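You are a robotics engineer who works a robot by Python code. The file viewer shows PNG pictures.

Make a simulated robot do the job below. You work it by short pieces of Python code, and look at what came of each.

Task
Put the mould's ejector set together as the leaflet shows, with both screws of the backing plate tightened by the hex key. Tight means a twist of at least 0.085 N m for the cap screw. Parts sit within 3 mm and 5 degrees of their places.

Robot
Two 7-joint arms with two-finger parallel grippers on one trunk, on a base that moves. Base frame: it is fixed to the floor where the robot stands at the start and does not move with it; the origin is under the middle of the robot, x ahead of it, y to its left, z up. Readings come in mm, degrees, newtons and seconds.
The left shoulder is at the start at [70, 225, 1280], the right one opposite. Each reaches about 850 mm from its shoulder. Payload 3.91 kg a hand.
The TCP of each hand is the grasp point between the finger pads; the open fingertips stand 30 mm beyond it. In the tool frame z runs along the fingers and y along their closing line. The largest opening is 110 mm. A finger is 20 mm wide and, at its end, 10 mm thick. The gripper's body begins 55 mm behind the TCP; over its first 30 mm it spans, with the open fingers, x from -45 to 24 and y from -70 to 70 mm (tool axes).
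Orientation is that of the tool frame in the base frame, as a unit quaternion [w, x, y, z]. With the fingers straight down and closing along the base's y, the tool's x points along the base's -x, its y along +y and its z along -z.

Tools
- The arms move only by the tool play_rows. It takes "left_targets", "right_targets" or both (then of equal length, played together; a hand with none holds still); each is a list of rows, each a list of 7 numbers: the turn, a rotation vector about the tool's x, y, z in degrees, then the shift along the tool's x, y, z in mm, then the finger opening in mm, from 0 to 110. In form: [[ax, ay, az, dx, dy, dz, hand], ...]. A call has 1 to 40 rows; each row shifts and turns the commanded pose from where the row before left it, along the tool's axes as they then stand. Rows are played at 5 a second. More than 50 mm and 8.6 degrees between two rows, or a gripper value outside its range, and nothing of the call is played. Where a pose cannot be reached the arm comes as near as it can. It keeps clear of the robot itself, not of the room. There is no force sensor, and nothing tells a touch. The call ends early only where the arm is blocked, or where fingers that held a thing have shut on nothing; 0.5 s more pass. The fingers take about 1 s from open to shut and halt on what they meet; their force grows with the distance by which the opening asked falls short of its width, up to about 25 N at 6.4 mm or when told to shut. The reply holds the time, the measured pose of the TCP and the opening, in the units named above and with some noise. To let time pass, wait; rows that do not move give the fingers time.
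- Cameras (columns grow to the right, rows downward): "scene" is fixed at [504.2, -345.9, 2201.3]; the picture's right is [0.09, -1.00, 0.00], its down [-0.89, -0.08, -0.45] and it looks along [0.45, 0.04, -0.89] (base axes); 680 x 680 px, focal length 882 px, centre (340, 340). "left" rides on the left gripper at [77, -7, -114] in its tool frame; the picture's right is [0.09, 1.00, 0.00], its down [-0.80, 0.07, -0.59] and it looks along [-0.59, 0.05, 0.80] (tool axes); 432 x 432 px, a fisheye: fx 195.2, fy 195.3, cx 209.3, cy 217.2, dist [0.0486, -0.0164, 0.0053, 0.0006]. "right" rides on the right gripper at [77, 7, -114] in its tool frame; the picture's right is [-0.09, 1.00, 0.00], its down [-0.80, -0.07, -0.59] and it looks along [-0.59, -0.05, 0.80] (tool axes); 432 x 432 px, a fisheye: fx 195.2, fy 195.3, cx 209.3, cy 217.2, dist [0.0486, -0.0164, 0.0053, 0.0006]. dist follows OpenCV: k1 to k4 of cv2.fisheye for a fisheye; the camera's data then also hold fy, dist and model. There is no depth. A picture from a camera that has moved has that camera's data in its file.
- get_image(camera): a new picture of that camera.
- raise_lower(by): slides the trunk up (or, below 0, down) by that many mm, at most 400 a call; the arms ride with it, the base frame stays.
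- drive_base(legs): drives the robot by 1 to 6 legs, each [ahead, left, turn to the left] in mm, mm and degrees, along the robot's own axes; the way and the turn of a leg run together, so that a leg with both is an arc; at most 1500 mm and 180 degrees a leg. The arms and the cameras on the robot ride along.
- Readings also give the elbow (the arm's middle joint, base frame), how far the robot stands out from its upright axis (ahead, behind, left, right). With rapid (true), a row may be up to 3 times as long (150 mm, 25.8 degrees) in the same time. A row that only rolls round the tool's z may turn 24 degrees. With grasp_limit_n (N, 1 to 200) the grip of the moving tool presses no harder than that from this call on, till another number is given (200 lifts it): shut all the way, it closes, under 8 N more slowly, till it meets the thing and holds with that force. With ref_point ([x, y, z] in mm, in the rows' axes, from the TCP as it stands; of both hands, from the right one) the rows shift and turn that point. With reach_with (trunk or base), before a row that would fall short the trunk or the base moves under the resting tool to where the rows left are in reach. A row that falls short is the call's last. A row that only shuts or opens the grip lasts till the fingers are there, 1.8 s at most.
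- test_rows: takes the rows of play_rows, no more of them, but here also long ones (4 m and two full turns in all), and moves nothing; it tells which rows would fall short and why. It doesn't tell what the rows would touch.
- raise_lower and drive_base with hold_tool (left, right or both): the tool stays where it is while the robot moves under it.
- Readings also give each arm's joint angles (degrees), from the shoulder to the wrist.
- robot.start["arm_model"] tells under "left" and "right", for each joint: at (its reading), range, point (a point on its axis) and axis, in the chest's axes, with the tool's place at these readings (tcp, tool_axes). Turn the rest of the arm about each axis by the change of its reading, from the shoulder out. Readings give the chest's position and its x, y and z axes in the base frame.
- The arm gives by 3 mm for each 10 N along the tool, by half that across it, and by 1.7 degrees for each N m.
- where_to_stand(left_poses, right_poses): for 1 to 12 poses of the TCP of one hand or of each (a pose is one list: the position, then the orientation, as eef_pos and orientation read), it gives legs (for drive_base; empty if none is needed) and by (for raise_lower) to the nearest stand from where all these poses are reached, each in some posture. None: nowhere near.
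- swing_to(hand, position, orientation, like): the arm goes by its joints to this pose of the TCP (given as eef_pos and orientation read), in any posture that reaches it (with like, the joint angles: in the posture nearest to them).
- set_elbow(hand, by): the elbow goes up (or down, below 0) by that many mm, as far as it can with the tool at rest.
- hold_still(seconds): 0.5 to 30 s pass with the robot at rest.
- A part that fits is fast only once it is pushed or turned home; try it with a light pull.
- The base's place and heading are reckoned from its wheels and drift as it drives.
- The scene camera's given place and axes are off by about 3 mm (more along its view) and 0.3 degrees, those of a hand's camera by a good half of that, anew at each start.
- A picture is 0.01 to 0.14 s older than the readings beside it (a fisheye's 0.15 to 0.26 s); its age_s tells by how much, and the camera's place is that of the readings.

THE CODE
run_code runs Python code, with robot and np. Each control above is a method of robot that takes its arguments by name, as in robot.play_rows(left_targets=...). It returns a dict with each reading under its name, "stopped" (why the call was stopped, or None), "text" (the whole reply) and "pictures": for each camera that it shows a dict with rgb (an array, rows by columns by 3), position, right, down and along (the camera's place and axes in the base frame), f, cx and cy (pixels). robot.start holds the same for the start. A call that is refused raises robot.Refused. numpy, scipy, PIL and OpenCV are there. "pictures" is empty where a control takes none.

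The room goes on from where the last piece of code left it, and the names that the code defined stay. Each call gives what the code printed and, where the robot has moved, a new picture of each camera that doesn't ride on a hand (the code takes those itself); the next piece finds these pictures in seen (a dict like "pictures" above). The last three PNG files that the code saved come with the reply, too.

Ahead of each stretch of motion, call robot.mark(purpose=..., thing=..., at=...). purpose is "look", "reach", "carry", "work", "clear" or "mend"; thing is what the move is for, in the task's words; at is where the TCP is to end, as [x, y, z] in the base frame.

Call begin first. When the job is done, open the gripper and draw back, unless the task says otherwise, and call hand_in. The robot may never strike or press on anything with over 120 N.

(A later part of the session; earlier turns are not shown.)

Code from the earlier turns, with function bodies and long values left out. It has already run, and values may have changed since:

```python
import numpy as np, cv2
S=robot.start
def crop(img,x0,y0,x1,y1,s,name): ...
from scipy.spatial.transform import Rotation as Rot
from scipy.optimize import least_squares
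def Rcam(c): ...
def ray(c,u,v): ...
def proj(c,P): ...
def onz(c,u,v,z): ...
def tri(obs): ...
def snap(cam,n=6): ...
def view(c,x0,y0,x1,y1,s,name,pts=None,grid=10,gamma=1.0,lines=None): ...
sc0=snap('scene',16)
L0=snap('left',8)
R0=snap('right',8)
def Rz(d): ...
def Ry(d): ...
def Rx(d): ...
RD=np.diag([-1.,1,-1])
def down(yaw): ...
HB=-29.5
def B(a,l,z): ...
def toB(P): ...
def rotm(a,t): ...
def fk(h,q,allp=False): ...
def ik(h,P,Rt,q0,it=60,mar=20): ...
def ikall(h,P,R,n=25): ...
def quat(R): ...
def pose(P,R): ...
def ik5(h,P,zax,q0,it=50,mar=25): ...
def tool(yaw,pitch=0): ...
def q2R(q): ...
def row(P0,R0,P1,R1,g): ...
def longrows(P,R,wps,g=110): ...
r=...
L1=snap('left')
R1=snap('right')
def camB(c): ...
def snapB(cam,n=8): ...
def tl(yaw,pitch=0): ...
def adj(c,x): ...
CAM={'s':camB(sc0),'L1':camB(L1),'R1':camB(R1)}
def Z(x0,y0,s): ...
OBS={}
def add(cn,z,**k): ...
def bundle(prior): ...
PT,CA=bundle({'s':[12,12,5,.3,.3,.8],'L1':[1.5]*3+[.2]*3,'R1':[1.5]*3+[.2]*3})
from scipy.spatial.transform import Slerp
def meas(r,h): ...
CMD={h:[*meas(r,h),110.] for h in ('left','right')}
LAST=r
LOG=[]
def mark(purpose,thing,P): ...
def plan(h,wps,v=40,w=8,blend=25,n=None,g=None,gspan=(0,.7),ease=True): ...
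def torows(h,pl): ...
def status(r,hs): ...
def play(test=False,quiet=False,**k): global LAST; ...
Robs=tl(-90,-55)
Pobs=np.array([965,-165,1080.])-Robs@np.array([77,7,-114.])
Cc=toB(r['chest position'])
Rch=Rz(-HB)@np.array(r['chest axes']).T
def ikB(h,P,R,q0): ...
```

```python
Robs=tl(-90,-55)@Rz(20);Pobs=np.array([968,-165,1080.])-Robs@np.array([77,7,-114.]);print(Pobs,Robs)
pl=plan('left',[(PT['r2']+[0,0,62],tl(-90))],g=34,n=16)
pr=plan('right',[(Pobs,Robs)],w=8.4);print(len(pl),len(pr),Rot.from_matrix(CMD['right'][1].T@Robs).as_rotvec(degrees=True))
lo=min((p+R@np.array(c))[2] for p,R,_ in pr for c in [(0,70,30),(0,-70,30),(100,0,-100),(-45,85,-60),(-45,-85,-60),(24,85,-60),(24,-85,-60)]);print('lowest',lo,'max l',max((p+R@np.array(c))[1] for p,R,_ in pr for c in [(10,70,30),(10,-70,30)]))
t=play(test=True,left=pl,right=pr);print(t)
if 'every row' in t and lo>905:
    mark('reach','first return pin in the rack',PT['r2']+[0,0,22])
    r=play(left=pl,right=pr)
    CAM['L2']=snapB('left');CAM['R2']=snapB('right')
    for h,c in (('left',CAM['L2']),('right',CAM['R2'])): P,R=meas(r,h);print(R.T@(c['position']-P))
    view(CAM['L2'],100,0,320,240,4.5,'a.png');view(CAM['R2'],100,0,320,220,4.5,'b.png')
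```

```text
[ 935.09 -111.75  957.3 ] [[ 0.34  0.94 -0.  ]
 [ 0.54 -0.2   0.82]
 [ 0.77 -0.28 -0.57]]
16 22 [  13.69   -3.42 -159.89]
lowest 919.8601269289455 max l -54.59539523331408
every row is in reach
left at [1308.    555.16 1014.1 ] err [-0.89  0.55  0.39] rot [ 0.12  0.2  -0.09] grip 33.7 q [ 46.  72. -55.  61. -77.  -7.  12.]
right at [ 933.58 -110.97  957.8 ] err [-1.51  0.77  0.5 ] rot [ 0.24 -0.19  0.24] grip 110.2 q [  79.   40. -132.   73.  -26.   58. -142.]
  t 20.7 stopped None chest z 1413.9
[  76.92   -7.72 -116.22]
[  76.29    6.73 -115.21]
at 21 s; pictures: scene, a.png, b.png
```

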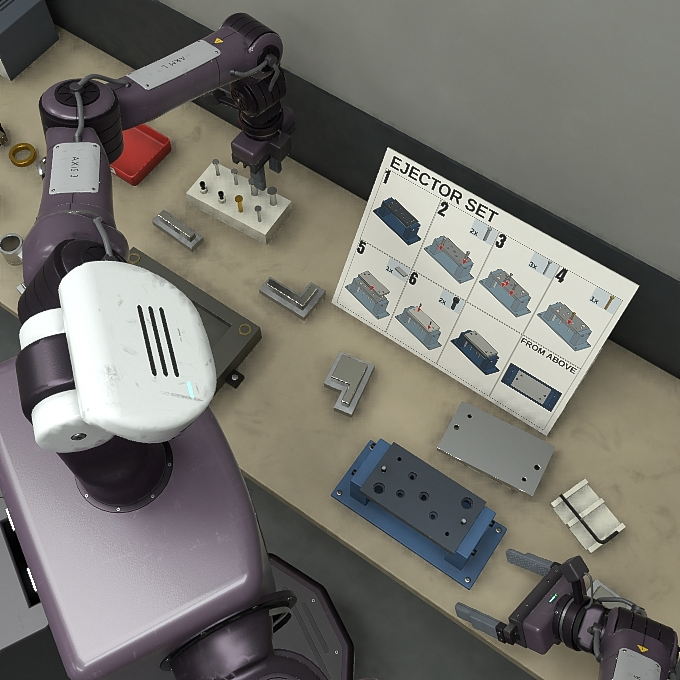

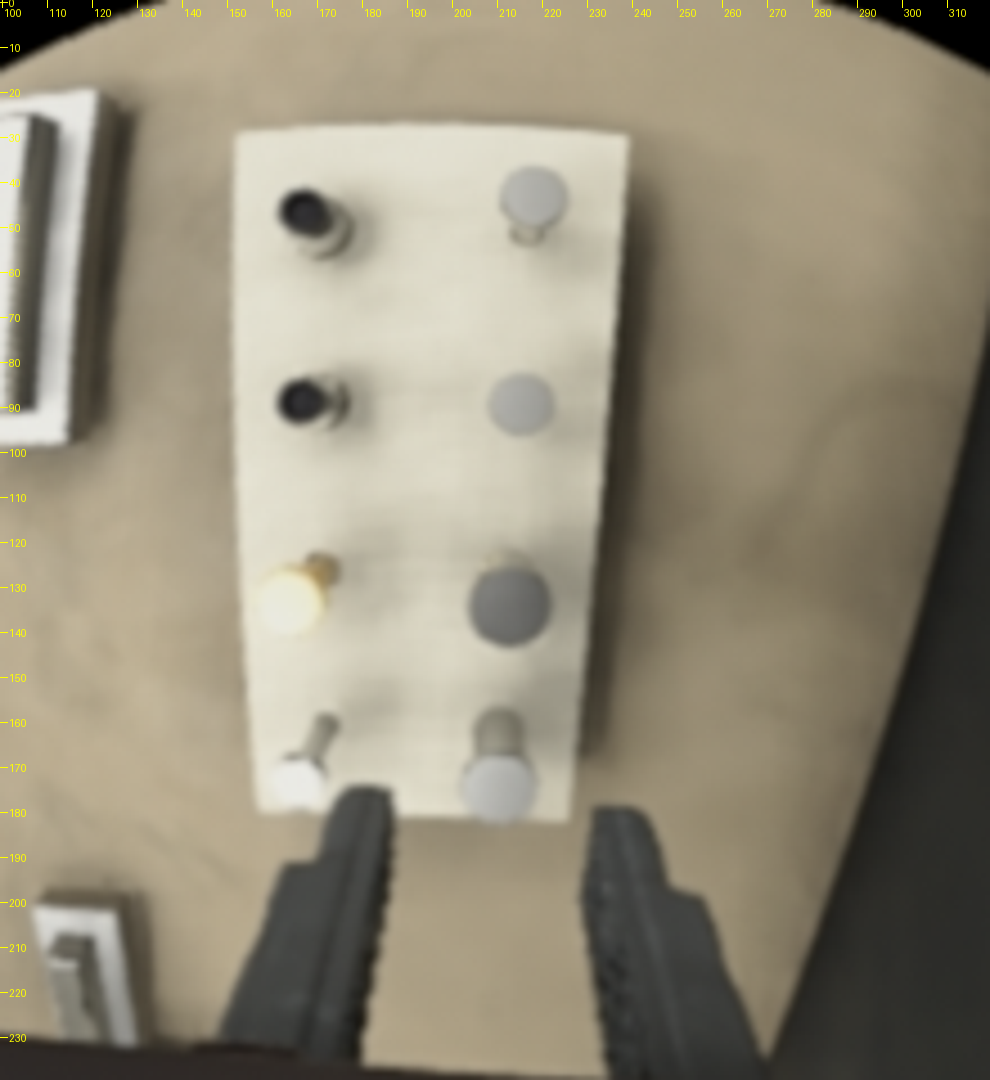

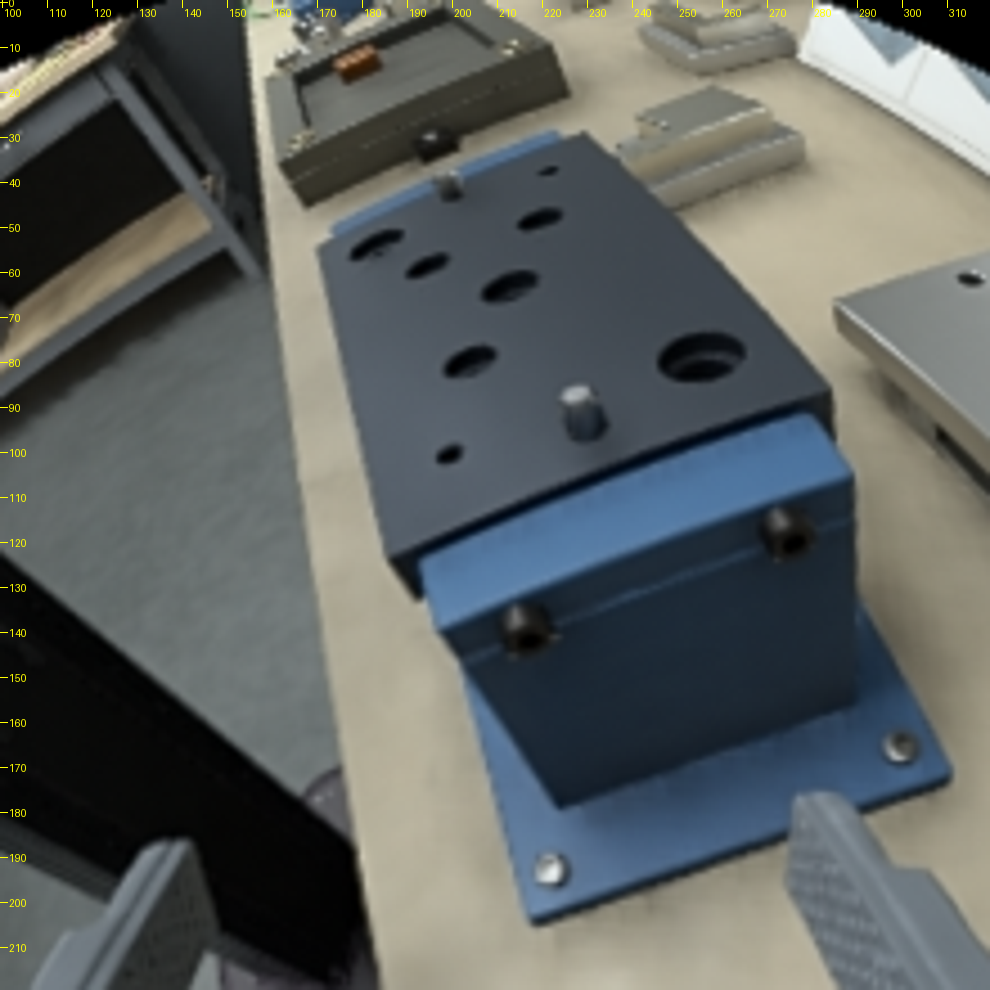

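```python
from scipy.ndimage import gaussian_filter, map_coordinates
from scipy.spatial import ConvexHull
TH=np.linspace(0,2*np.pi,40,endpoint=False)
def circ(P,r,n=(0,0,1.)):
    n=np.array(n,float);n/=np.linalg.norm(n);u=np.cross(n,[0,1,0] if abs(n[1])<.9 else [1,0,0]);u/=np.linalg.norm(u);v=np.cross(n,u)
    return np.asarray(P)+r*(np.outer(np.cos(TH),u)+np.outer(np.sin(TH),v))
def edgefit(c,P,r,rng_=2.0,sign=0,n=(0,0,1.),fixr=False,mask=None):
    # circle in the plane through P: strongest radial colour step, robust fit; returns centre, radius, rms
    P=np.array(P,float);img=c['img']
    for it in range(3):
        dr=np.linspace(-rng_,rng_,41);D=circ([0,0,0],1,n);uv=proj(c,P+D[:,None,:]*(r+dr)[None,:,None])
        I=np.stack([map_coordinates(img[...,k],[uv[...,1],uv[...,0]],order=3) for k in range(3)],-1)
        G=np.gradient(I,axis=1);G=np.linalg.norm(G,axis=2) if sign==0 else sign*G.sum(2)
        j=G.argmax(1);ok=(j>0)&(j<40)
        if mask is not None: ok&=mask(D)
        w=np.sqrt(np.maximum(G.max(1),0)/G.max())[ok];pts=P+D[ok]*(r+dr[j[ok]])[:,None];u,v=D[0],D[10]
        s=least_squares(lambda x:np.r_[w*(np.linalg.norm(pts-P-x[0]*u-x[1]*v,axis=1)-r-x[2]),x[2]*(100 if fixr else 0)],[0,0,0],loss='cauchy',f_scale=.15)
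        P=P+s.x[0]*u+s.x[1]*v;r+=s.x[2];rng_=max(1.2,rng_*.7)
    return P,r,np.median(abs(s.fun))
add('L2',Z(100,0,4.5),e1=(534,197),e2=(521,404),r1=(510,606),r2=(500,789),s1=(302,211),s2=(299,401),br=(289,603),e3=(299,784),rFL=(235,133),rFR=(257,812))
add('R2',Z(100,0,4.5),hS1=(548,171),hS2=(449,455),hR1=(376,245),hR2=(701,357),hE1=(540,219),hE2=(427,265),hE3=(470,361),hB=(510,286),cFR=(387,557),cBR=(831,389),cBL=(583,132),cFL=(317,247),d2=(579,396),bFR=(551,870),bBR=(901,746))
for cn in ['L1','L2','s']:
    for n,rr in dict(e1=6,e2=6,r1=8,r2=8).items():
        P,r_,e=edgefit(CAM[cn],onz(CAM[cn],*OBS[n][cn],952),rr);print(cn,n,P,round(r_,2),round(e,2));OBS[n][cn]=tuple(proj(CAM[cn],P))
PT,CA=bundle({'s':[12,12,5,.3,.3,.8],'L1':[.5]*3+[.15]*3,'R1':[1.]*3+[.2]*3,'L2':[.5]*3+[.15]*3,'R2':[1.]*3+[.2]*3})
for n in PT: print(n,PT[n])
P,R=meas(r,'left')
def fing(P,R,g): return [P+R@np.array([x,s*(g/2+t),30]) for s in (1,-1) for x in (10,-10) for t in (0,10)]
view(CAM['L2'],160,150,260,235,10,'a.png',pts=proj(CAM['L2'],fing(P,R,34)),gamma=.7)
view(CAM['L2'],150,30,190,105,14,'b.png',gamma=.5)
P,R=meas(r,'right');view(CAM['R2'],265,165,345,245,10,'c.png',pts=proj(CAM['R2'],fing(P,R,110)))
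```

```text
L1 e1 [1303.53  675.37  952.  ] 5.82 0.13
L1 e2 [1304.85  635.28  952.  ] 5.69 0.05
L1 r1 [1306.92  595.22  952.  ] 8.38 0.11
L1 r2 [1308.29  555.28  952.  ] 8.43 0.12
L2 e1 [1303.81  673.97  952.  ] 6.35 0.05
L2 e2 [1305.31  633.67  952.  ] 6.26 0.06
L2 r1 [1306.85  593.39  952.  ] 8.38 0.07
L2 r2 [1308.39  552.49  952.  ] 8.23 0.19
s e1 [1296.45  696.98  952.  ] 6.1 0.16
s e2 [1299.03  656.71  952.  ] 6.11 0.17
s r1 [1301.1   616.83  952.  ] 8.73 0.16
s r2 [1303.06  576.88  952.  ] 8.74 0.08
rms 0.43855654165479474
s [ -5.08 -15.18   8.58   0.07   0.21  -1.03]
L1 [ 0.07 -0.25  0.15 -0.24 -0.07 -0.  ]
R1 [ 0.08 -0.48  0.05  0.04 -0.03  0.04]
L2 [-0.05  0.14 -0.2   0.06  0.01  0.02]
R2 [-0.14  1.6  -0.06 -0.02 -0.1   0.01]
e1 [1303.65  674.04  952.99]
e2 [1305.2   633.96  952.78]
r1 [1306.81  593.92  952.88]
r2 [1308.26  553.56  953.  ]
s1 [1259.52  672.28  940.12]
s2 [1260.85  632.43  939.79]
br [1262.44  592.18  953.36]
e3 [1264.07  551.99  953.31]
rFL [1238.15  696.99  916.9 ]
rFR [1244.74  526.14  916.93]
hS1 [1010.05  104.7   968.31]
hS2 [953.08 -10.91 968.61]
hR1 [955.84 105.5  968.55]
hR2 [1007.53  -12.01  968.37]
hE1 [998.54  74.78 968.38]
hE2 [966.23  75.26 968.84]
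hE3 [965.06  19.04 968.69]
hB [981.81  44.91 968.55]
cFR [935.03 -32.73 968.83]
cBR [1024.4   -34.42  968.27]
cBL [1028.17  126.3   967.83]
cFL [938.51 128.19 968.06]
d2 [980.47 -21.57 976.91]
bFR [933.41 -67.64 889.09]
bBR [1024.25  -68.89  887.53]
pS1 [1151.1    58.41  910.37]
pD1 [1123.27   66.1   910.48]
pD2 [1135.68  -70.27  910.24]
pS2 [1107.64  -62.9   910.43]
pFR [1091.3   -85.93  910.74]
pFL [1077.88   74.7   909.6 ]
kt [1123.05 -121.12  894.71]
k1 [1104.   -115.33  890.83]
k2 [1169.03 -141.41  890.47]
k3 [1154.8  -175.98  891.33]
k4 [1090.34 -149.94  890.25]
at 21 s; pictures: a.png, b.png, c.png
```

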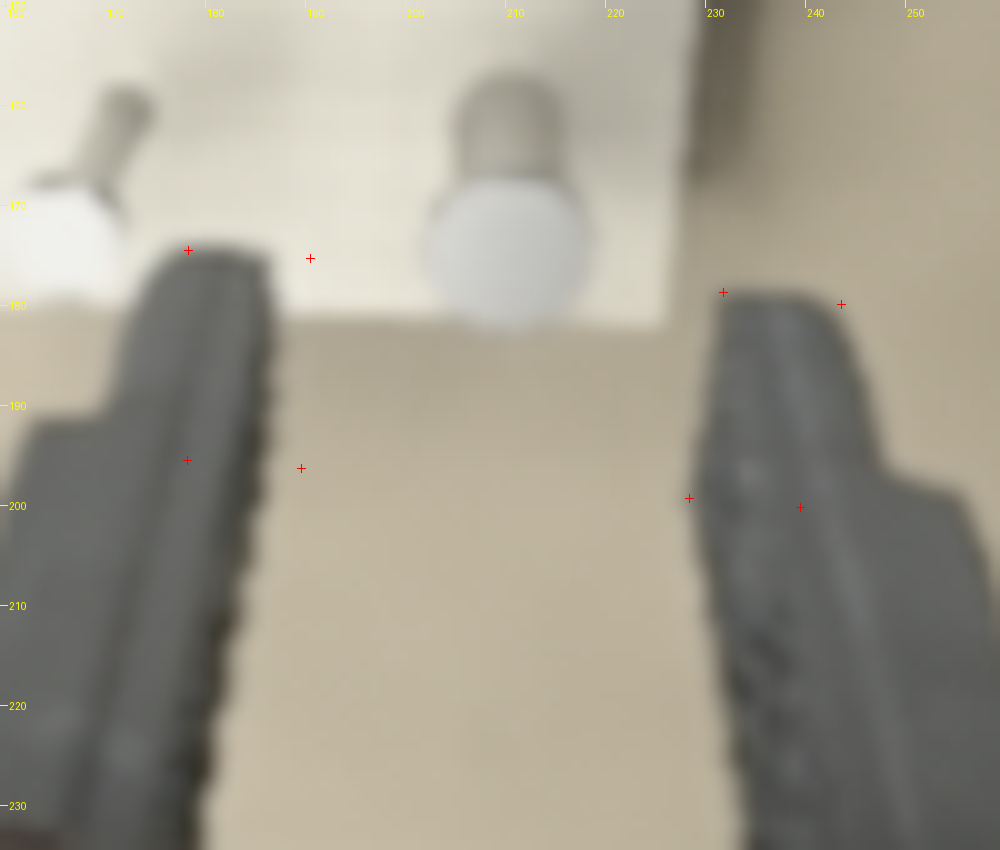

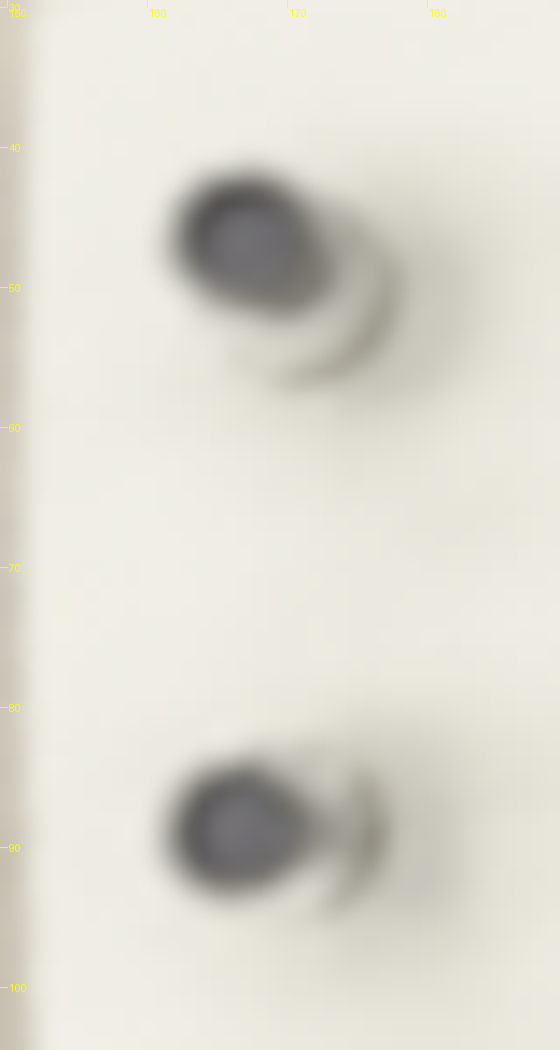

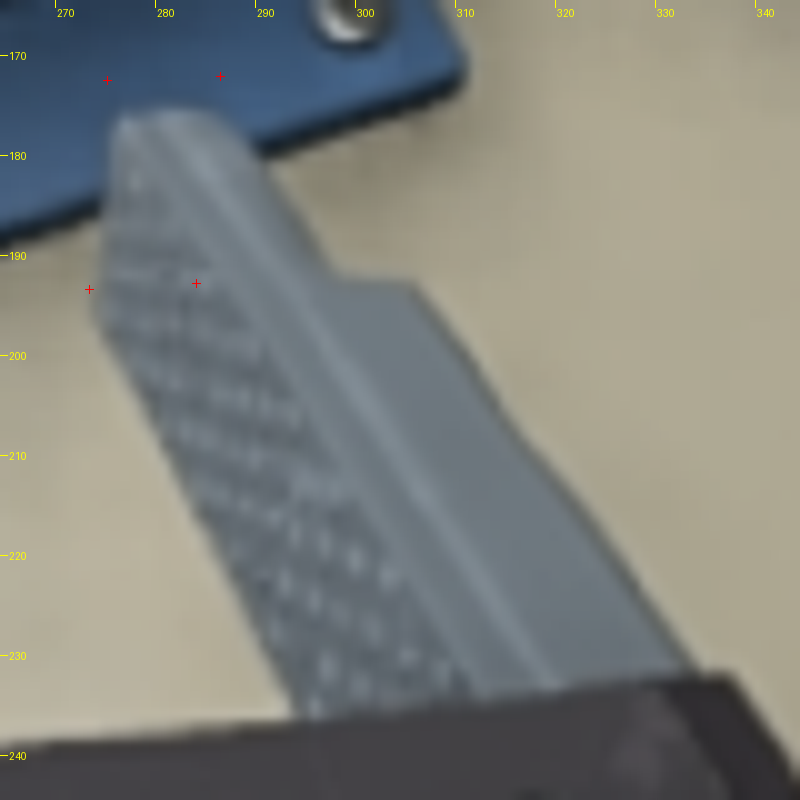

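```python
RCT={};OFF={'left':np.array([77.2,-6.0,-115.7]),'right':np.array([77.8,7.8,-114.])}
for h,c0,c2 in (('left',camB(L0),CAM['L2']),('right',camB(R0),CAM['R2'])):
    Ms=[Rcam(c0)@meas(S,h)[1],Rcam(c2)@meas(r,h)[1]];print(Rot.from_matrix(Ms[0].T@Ms[1]).as_rotvec(degrees=True))
    RCT[h]=Rot.from_matrix(np.array(Ms)).mean().as_matrix()
def hand(c,h='left'):
    R=Rcam(c).T@RCT[h];return c['position']-R@OFF[h],R
def herr(c,h='left'):
    P,R=hand(c,h);print(' hand(cam)',P,'minus cmd',P-CMD[h][0],'rot',Rot.from_matrix(R@CMD[h][1].T).as_rotvec(degrees=True));return P-CMD[h][0]
e=herr(CAM['L2'])
Pg=onz(CAM['L2'],*OBS['r2']['L2'],953)+[0,0,22]-e;print(Pg)
r=play(left=plan('left',[(Pg,None)],v=14))
CAM['L3']=snapB('left');herr(CAM['L3'])
P,R=hand(CAM['L3'])
view(CAM['L3'],160,140,260,235,10,'a.png',pts=proj(CAM['L3'],fing(P,R,37)+[P+R@[0,0,22]]),gamma=.7)
view(CAM['L3'],100,0,320,240,4.5,'b.png')
for n,rr in dict(e1=6.2,e2=6.2,r1=8.4,r2=8.4).items():
    Pn,r_,e=edgefit(CAM['L3'],PT[n],rr);print(n,Pn,round(r_,2),round(e,2));OBS[n]['L3']=tuple(proj(CAM['L3'],Pn));print('   ',tri([(CAM[c],*OBS[n][c]) for c in ('L1','L2','L3')]))
```

```text
[-0.09  0.11  0.12]
[-0.16  0.17 -0.11]
 hand(cam) [1306.27  554.78 1014.69] minus cmd [-2.62  0.17  0.99] rot [ 0.06  0.24 -0.03]
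[1310.97  552.77  974.01]
left at [1310.05  552.76  974.9 ] err [-0.92 -0.    0.89] rot [ 0.12  0.2  -0.09] grip 33.7 q [ 44.  68. -56.  55. -73.  -7.  10.]
  t 23.1 stopped None chest z 1413.9
 hand(cam) [1306.72  552.06  973.77] minus cmd [-4.25 -0.71 -0.24] rot [0.07 0.36 0.02]
e1 [1301.96  673.15  952.99] 6.3 0.04
    (array([1303.16,  674.43,  951.33]), [array([-0.5,  0.6]), array([-0.8, -0.4]), array([ 2. , -0.9])])
e2 [1303.57  633.18  952.78] 6.25 0.04
    (array([1304.6 ,  634.05,  951.85]), [array([-0.4,  0.8]), array([-0.8, -0.5]), array([ 1.7, -1.1])])
r1 [1305.13  593.11  952.88] 8.34 0.09
    (array([1305.87,  594.52,  954.94]), [array([-0.1,  0.9]), array([-0.9, -0.6]), array([ 1.3, -1.1])])
r2 [1306.54  553.77  953.  ] 8.74 0.1
    (array([1307.21,  555.3 ,  955.57]), [array([0.1, 0.8]), array([-1. , -1.2]), array([ 1., -0.])])
at 23 s; pictures: scene, a.png, b.png
```

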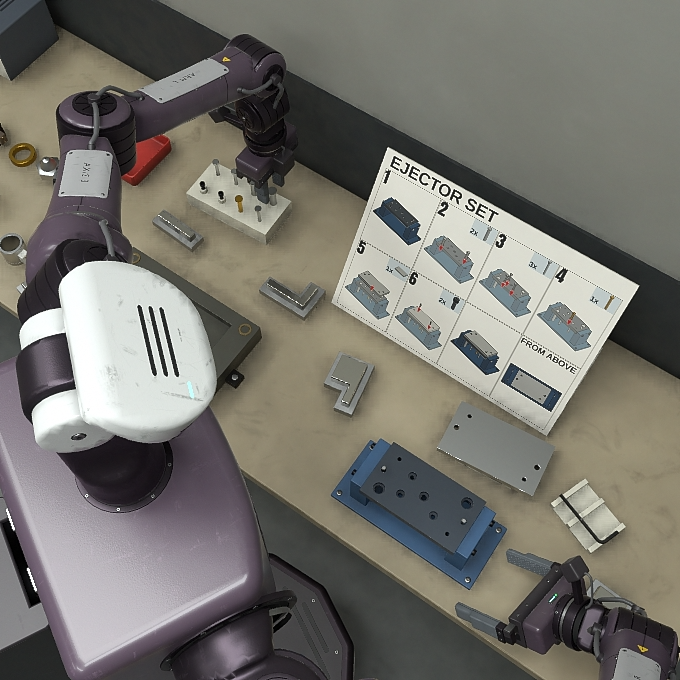

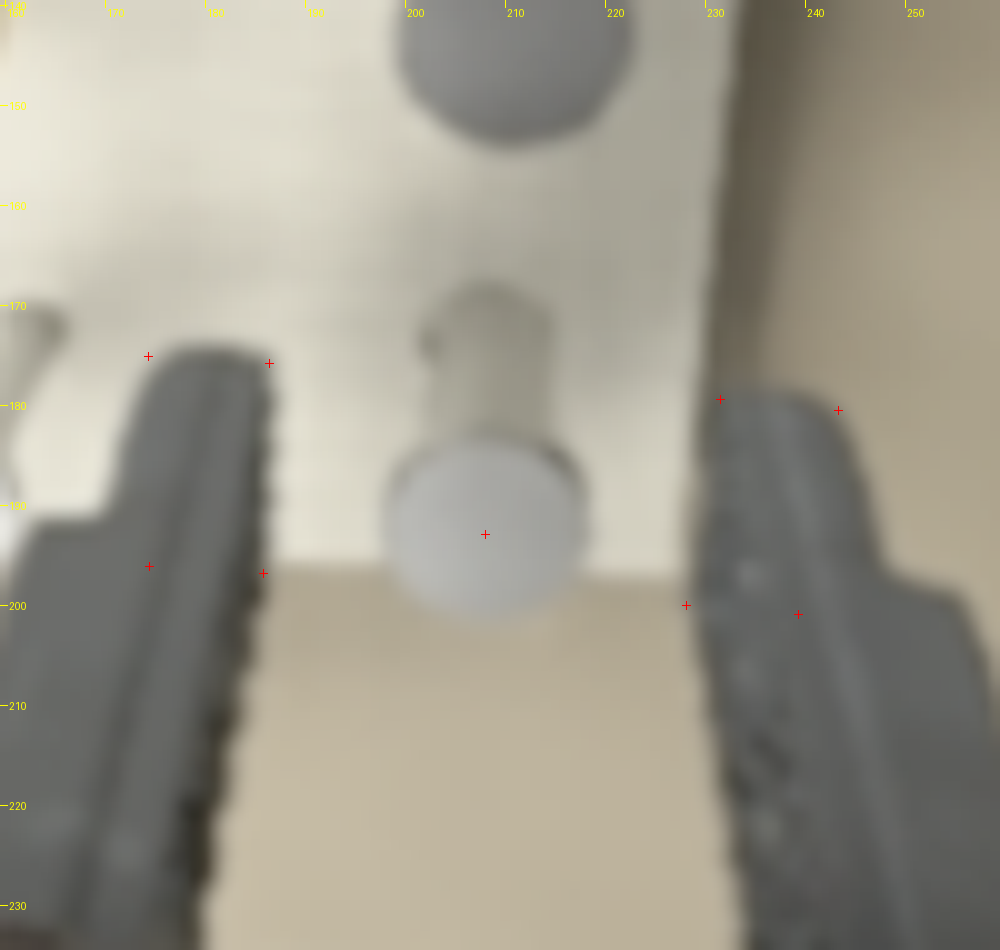

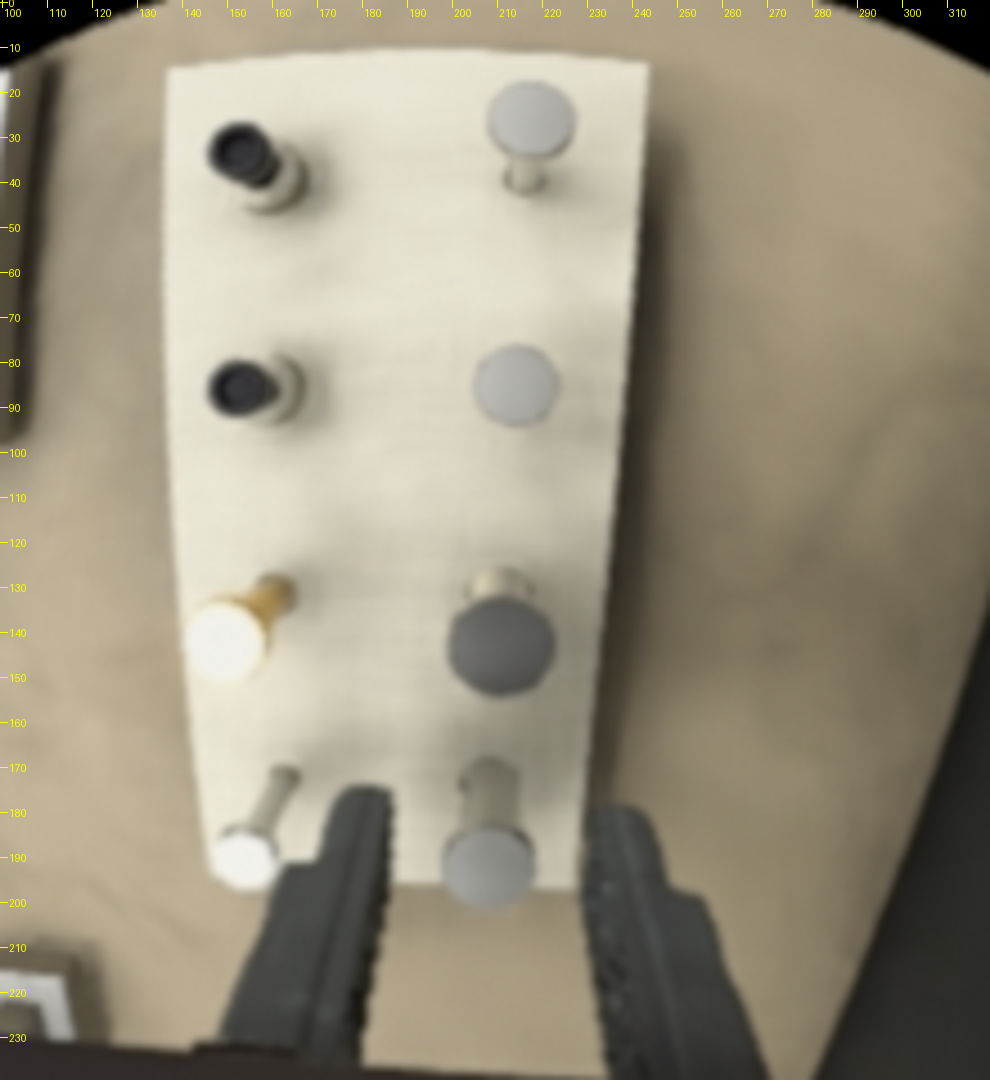

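```python
def grip(h,g,**k): return play(**{h:[(CMD[h][0],CMD[h][1],g)]},**k)
r=grip('left',0,grasp_limit_n=12)
CAM['L4']=snapB('left');herr(CAM['L4'])
view(CAM['L4'],160,140,260,235,10,'a.png',gamma=.7)
print(play(test=True,left=plan('left',[(CMD['left'][0]+[0,0,100],None),(np.r_[PT['hR2'][:2],1085],tl(-180))],blend=45)))
```

```text
left at [1308.37  552.27  975.7 ] err [-2.6  -0.49  1.69] rot [ 0.2  -0.12 -0.09] grip 16.3 q [ 43.  68. -56.  56. -72.  -7.  10.]
  t 25.1 stopped None chest z 1413.9
 hand(cam) [1305.98  552.1   975.05] minus cmd [-5.   -0.67  1.04] rot [ 0.05 -0.1  -0.16]
every row is in reach
at 25 s; pictures: scene, a.png
```

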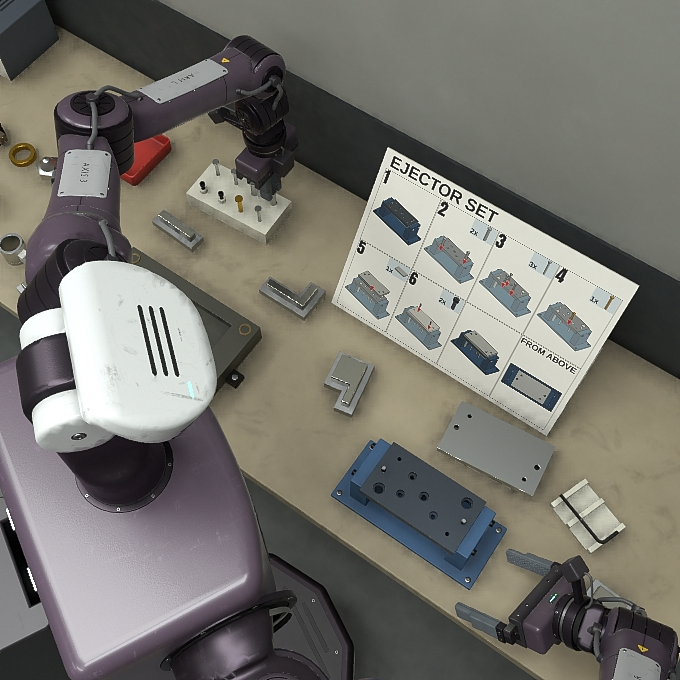

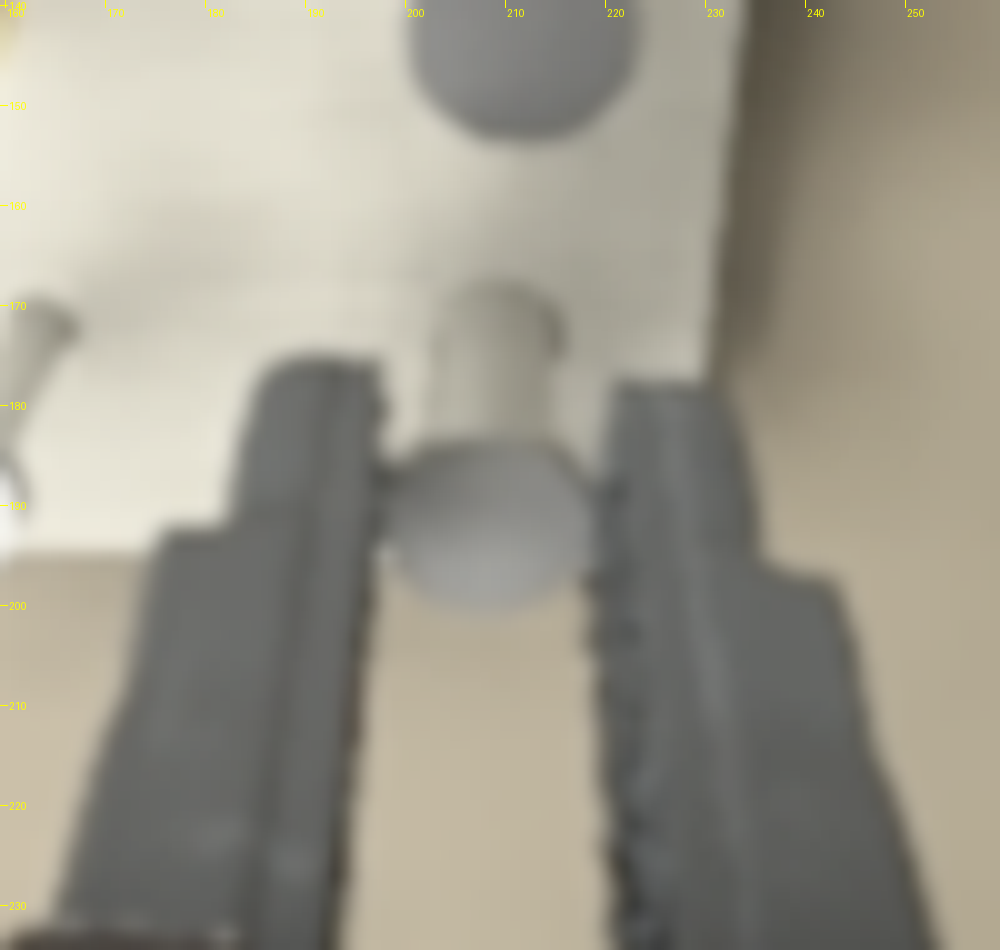

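```python
def plan(h,wps,v=40,w=8,blend=25,n=None,g=None,gat=0,ease=True,v0=None,d0=0,v1=None,d1=0):
    P0,R0,g0=CMD[h];Ps=[P0]+[np.array(p,float) for p,_ in wps];Rs=[R0]
    for _,R in wps: Rs.append(Rs[-1] if R is None else R)
    DP=[];DR=[]
    def at(i,t): return Ps[i]+(Ps[i+1]-Ps[i])*t,Rs[i]@Rot.from_rotvec(Rot.from_matrix(Rs[i].T@Rs[i+1]).as_rotvec()*t).as_matrix()
    Ls=[max(np.linalg.norm(Ps[i+1]-Ps[i]),1e-6) for i in range(len(wps))];bl=[0]+[min(blend,Ls[i]/2,Ls[i+1]/2) for i in range(len(wps)-1)]+[0]
    for i in range(len(wps)):
        for t in np.linspace(bl[i]/Ls[i],1-bl[i+1]/Ls[i],40): p,R=at(i,t);DP.append(p);DR.append(R)
        if i<len(wps)-1:
            pa,Ra=DP[-1],DR[-1];pb,Rb=at(i+1,bl[i+1]/Ls[i+1])
            for t in np.linspace(0,1,12)[1:-1]:
                DP.append((1-t)**2*pa+2*t*(1-t)*Ps[i+1]+t*t*pb);DR.append(Ra@Rot.from_rotvec(Rot.from_matrix(Ra.T@Rb).as_rotvec()*t).as_matrix())
    DP=np.array(DP);RR=Rot.from_matrix(np.array(DR));dl=np.linalg.norm(np.diff(DP,axis=0),axis=1);sl=np.cumsum(dl)-dl/2;vv=np.full(len(dl),float(v))
    if v0: vv=np.minimum(vv,v0+.4*np.maximum(0,sl-d0))
    if v1: vv=np.minimum(vv,v1+.4*np.maximum(0,dl.sum()-sl-d1))
    ds=np.maximum(dl/vv,np.degrees((RR[:-1].inv()*RR[1:]).magnitude())/w)+1e-7
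    s=np.r_[0,np.cumsum(ds)]
    def prof(n): return np.minimum(1,np.minimum((np.arange(n)+1)/2,(n-np.arange(n))/3)) if ease else np.ones(n)
    m=1
    while prof(m).sum()<s[-1]-1e-4: m+=1
    m=max(m,n or 0);u=np.cumsum(prof(m));u=np.clip(u/u[-1]*s[-1],0,s[-1])
    PP=np.stack([np.interp(u,s,DP[:,k]) for k in range(3)],1);RM=Slerp(s,RR)(u).as_matrix()
    g=g0 if g is None else g
    return [(PP[i],RM[i],g if (i+1)/m>gat else g0) for i in range(m)]
mark('carry','first return pin to its hole in the retainer plate',PT['hR2']+[0,0,31])
r=play(left=plan('left',[(CMD['left'][0]+[0,0,95],None),(np.r_[PT['hR2'][:2],1082],tl(-180))],blend=45,v=45,v0=12,d0=35,v1=20))
CAM['L5']=snapB('left');herr(CAM['L5']);CAM['R5']=snapB('right')
view(CAM['L5'],90,70,290,235,5.5,'a.png',gamma=.7);view(CAM['R5'],160,10,300,130,8,'b.png',gamma=.7)
```

```text
clock: 27.6
left_eef_pos: [1295.1, -234.2, 1073.7]
left_orientation: [-0.002, 0.937, 0.349, 0.002]
left_grip_width: 0.2
left_joint angles: [55.5, 76.7, -63.1, 93.7, -83.5, -8.2, 23.6]
left_elbow: [1201.7, 37.7, 1375.6]
right_eef_pos: [758.2, -556.2, 957.8]
right_orientation: [-0.3, 0.831, 0.309, 0.352]
right_grip_width: 110.2
right_joint angles: [78.5, 40.3, -131.8, 72.8, -25.6, 58.4, -142.4]
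right_elbow: [502.0, -582.4, 1354.4]
left joints allow a turn about the tool's z of: [190.0, -140.0]
trunk travel left (down, up): [-911.0, 29.0]
robot x, y, heading: [691.4, -109.7, -57.9]
stands out: [553.0, 265.0, 578.0, 484.0]
chest position: [693.4, -114.6, 1417.0]
chest axes: [[0.5288, -0.8487, -0.0039], [0.8487, 0.5288, -0.0012], [0.0031, -0.0026, 1.0]]
stopped in row 10 (left hand): the held thing left the tool; the commanded pose is now the measured one
left at [1242.52  433.9  1073.7 ] err [234.99 445.91  -8.3 ] rot [ 0.3  -0.17 70.36] grip 0.2 q [ 56.  77. -63.  94. -84.  -8.  24.]
  t 27.6 stopped stopped in row 10 (left hand): the held thing left the tool; the commanded pose is now the measured one chest z 1417.0
Traceback (most recent call last):
  File "code20", line 27, in <module>
    r=play(left=plan('left',[(CMD['left'][0]+[0,0,95],None),(np.r_[PT['hR2'][:2],1082],tl(-180))],blend=45,v=45,v0=12,d0=35,v1=20))
  File "code15", line 48, in play
    print(r['text']);status(r,pls);raise RuntimeError('stopped')
                                   ^^^^^^^^^^^^^^^^^^^^^^^^^^^^^
RuntimeError: stopped
at 28 s; pictures: scene
```

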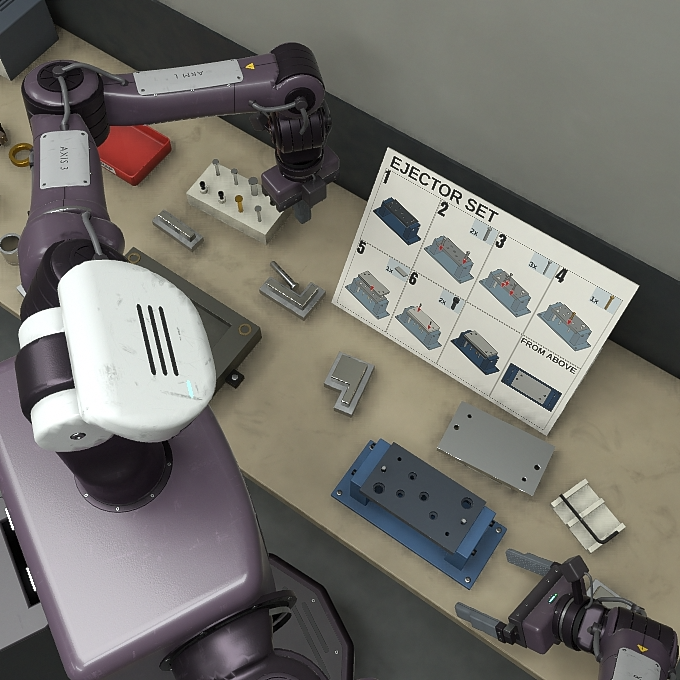

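```python
r=LAST;CMD['left']=[*meas(r,'left'),0.]
CAM['L5']=snapB('left');CAM['s2']=snapB('scene');CAM['R5']=snapB('right')
view(CAM['L5'],0,0,432,260,3,'a.png',grid=20);view(CAM['s2'],245,245,335,330,11,'b.png');view(CAM['s'],245,245,335,330,11,'c.png')
```

```text
at 28 s; pictures: a.png, b.png, c.png
```

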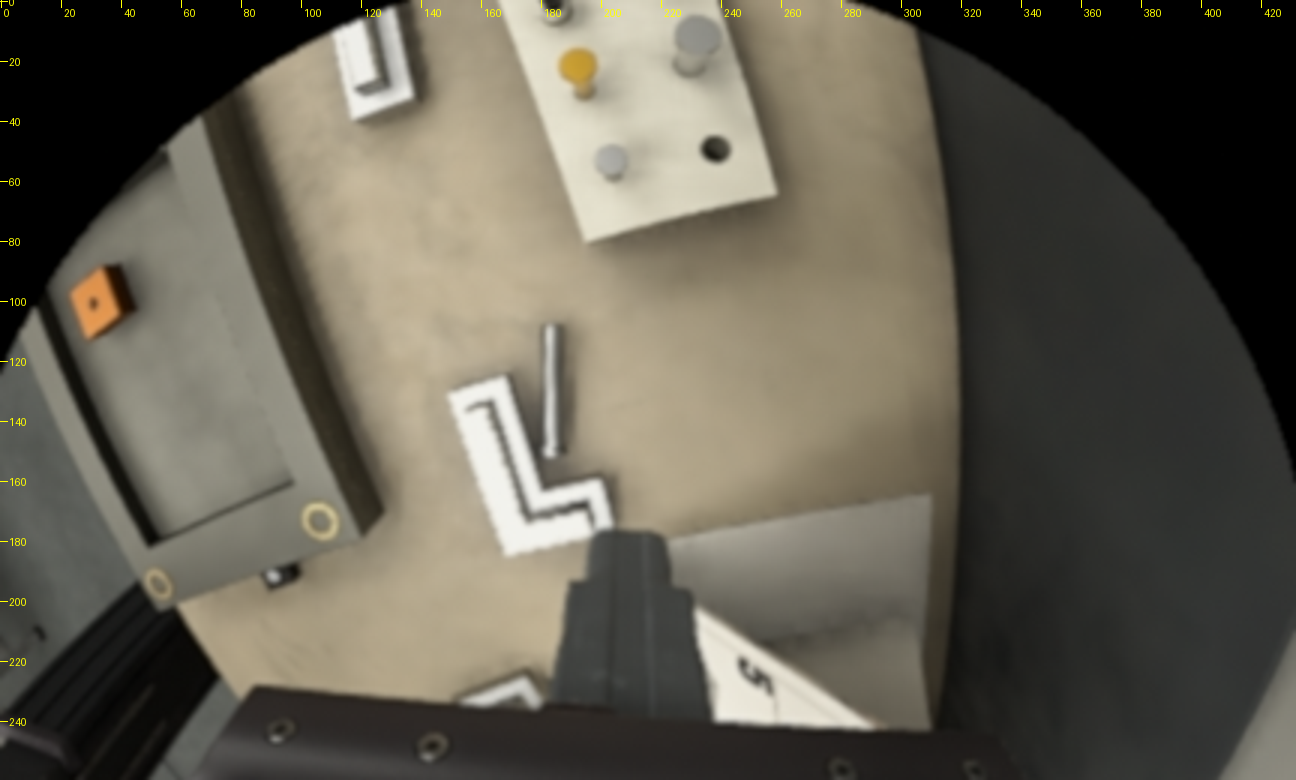

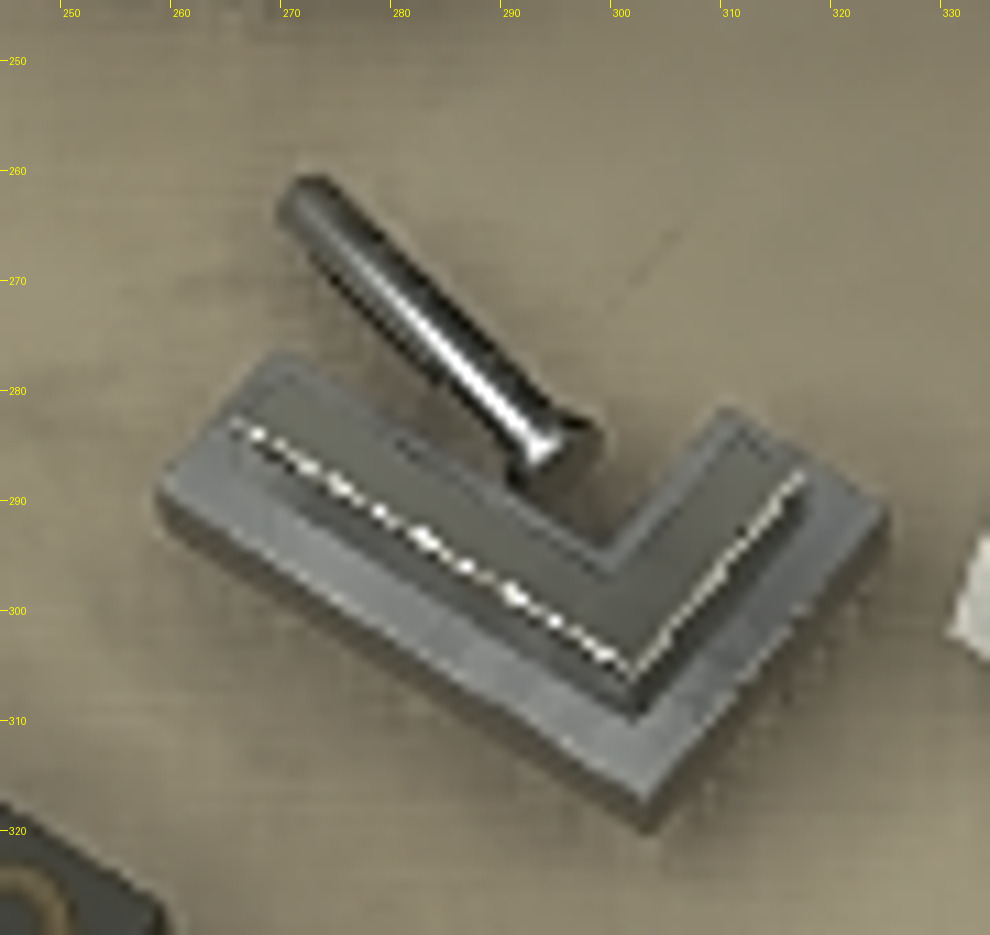

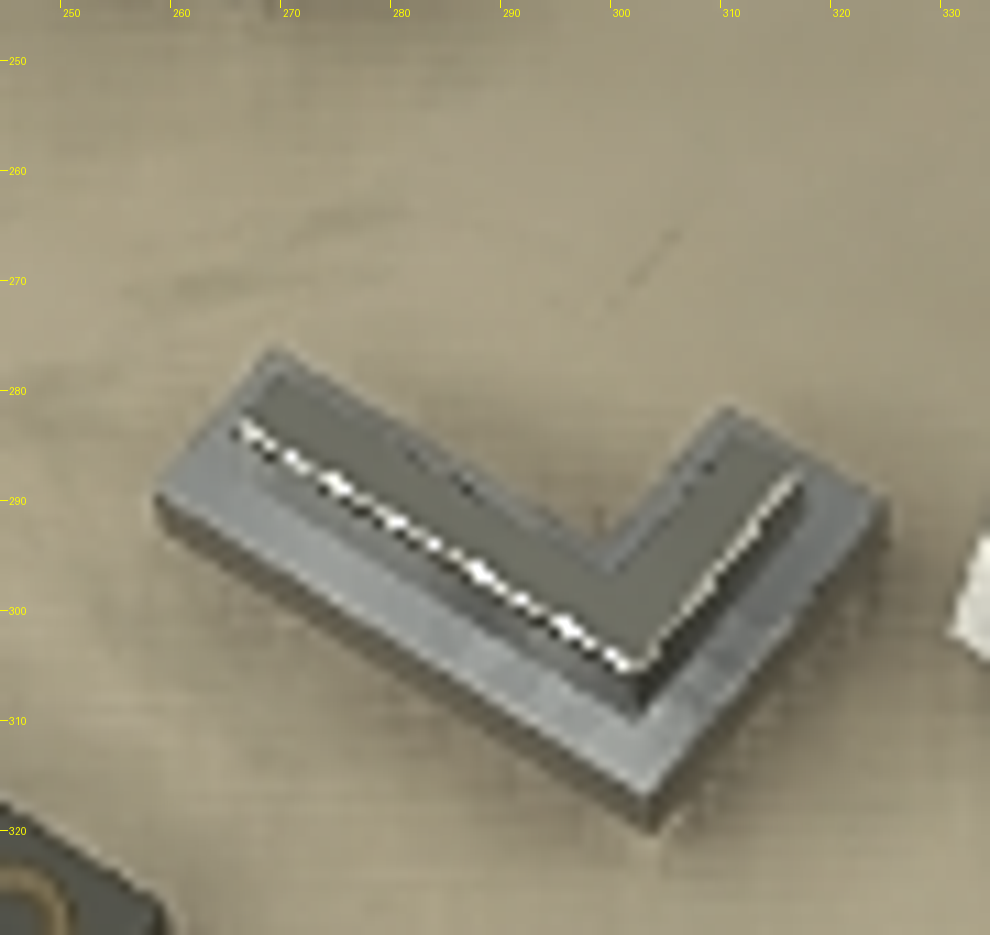

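```python
def pnp(c,X,uv,sp=1.5,sr=.15,spx=.15):
    s=least_squares(lambda x:np.r_[(proj(adj(c,x),X)-uv).ravel()/spx,x[:3]/sp,x[3:]/sr],np.zeros(6),loss='soft_l1');return adj(c,s.x),np.sqrt(np.mean((proj(adj(c,s.x),X)-uv)**2))
def track(c0,c1,uv,w=12):
    a=cv2.cvtColor(c0['rgb'],cv2.COLOR_RGB2GRAY);b=cv2.cvtColor(c1['rgb'],cv2.COLOR_RGB2GRAY)
    p,st,_=cv2.calcOpticalFlowPyrLK(a,b,np.float32(uv).reshape(-1,1,2),None,winSize=(2*w+1,2*w+1),maxLevel=1);return p.reshape(-1,2)
X=np.array([PT[n] for n in ['e1','e2','r1','s1','s2','br','e3','rFL']]);uv=proj(CAM['L3'],X);uv4=track(CAM['L3'],CAM['L4'],uv);print(uv4-uv)
c4,e=pnp(CAM['L3'],X,uv4,sr=.5);print(e,hand(c4)[0]-hand(CAM['L3'])[0],Rot.from_matrix(hand(c4)[1]@hand(CAM['L3'])[1].T).as_rotvec(degrees=True))
def useS(c): 
    c=dict(c)
    for k in ['position','right','down','along']: c[k]=CA['s'][k]
    return c
view(CAM['L5'],140,95,220,195,10,'a.png');view(CAM['L5'],165,0,265,90,10,'b.png')
view(CAM['L5'],175,165,245,235,14,'c.png',gamma=.6)
```

```text
[[ 0.81 -0.03]
 [ 0.71 -0.05]
 [ 0.93 -0.21]
 [ 0.71 -0.23]
 [ 0.74 -0.14]
 [ 0.76 -0.24]
 [18.99 -5.28]
 [ 0.45 -0.22]]
4.599829372474563 [-0.69  0.09  1.14] [-0.51  0.07 -0.14]
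at 28 s; pictures: a.png, b.png, c.png
```

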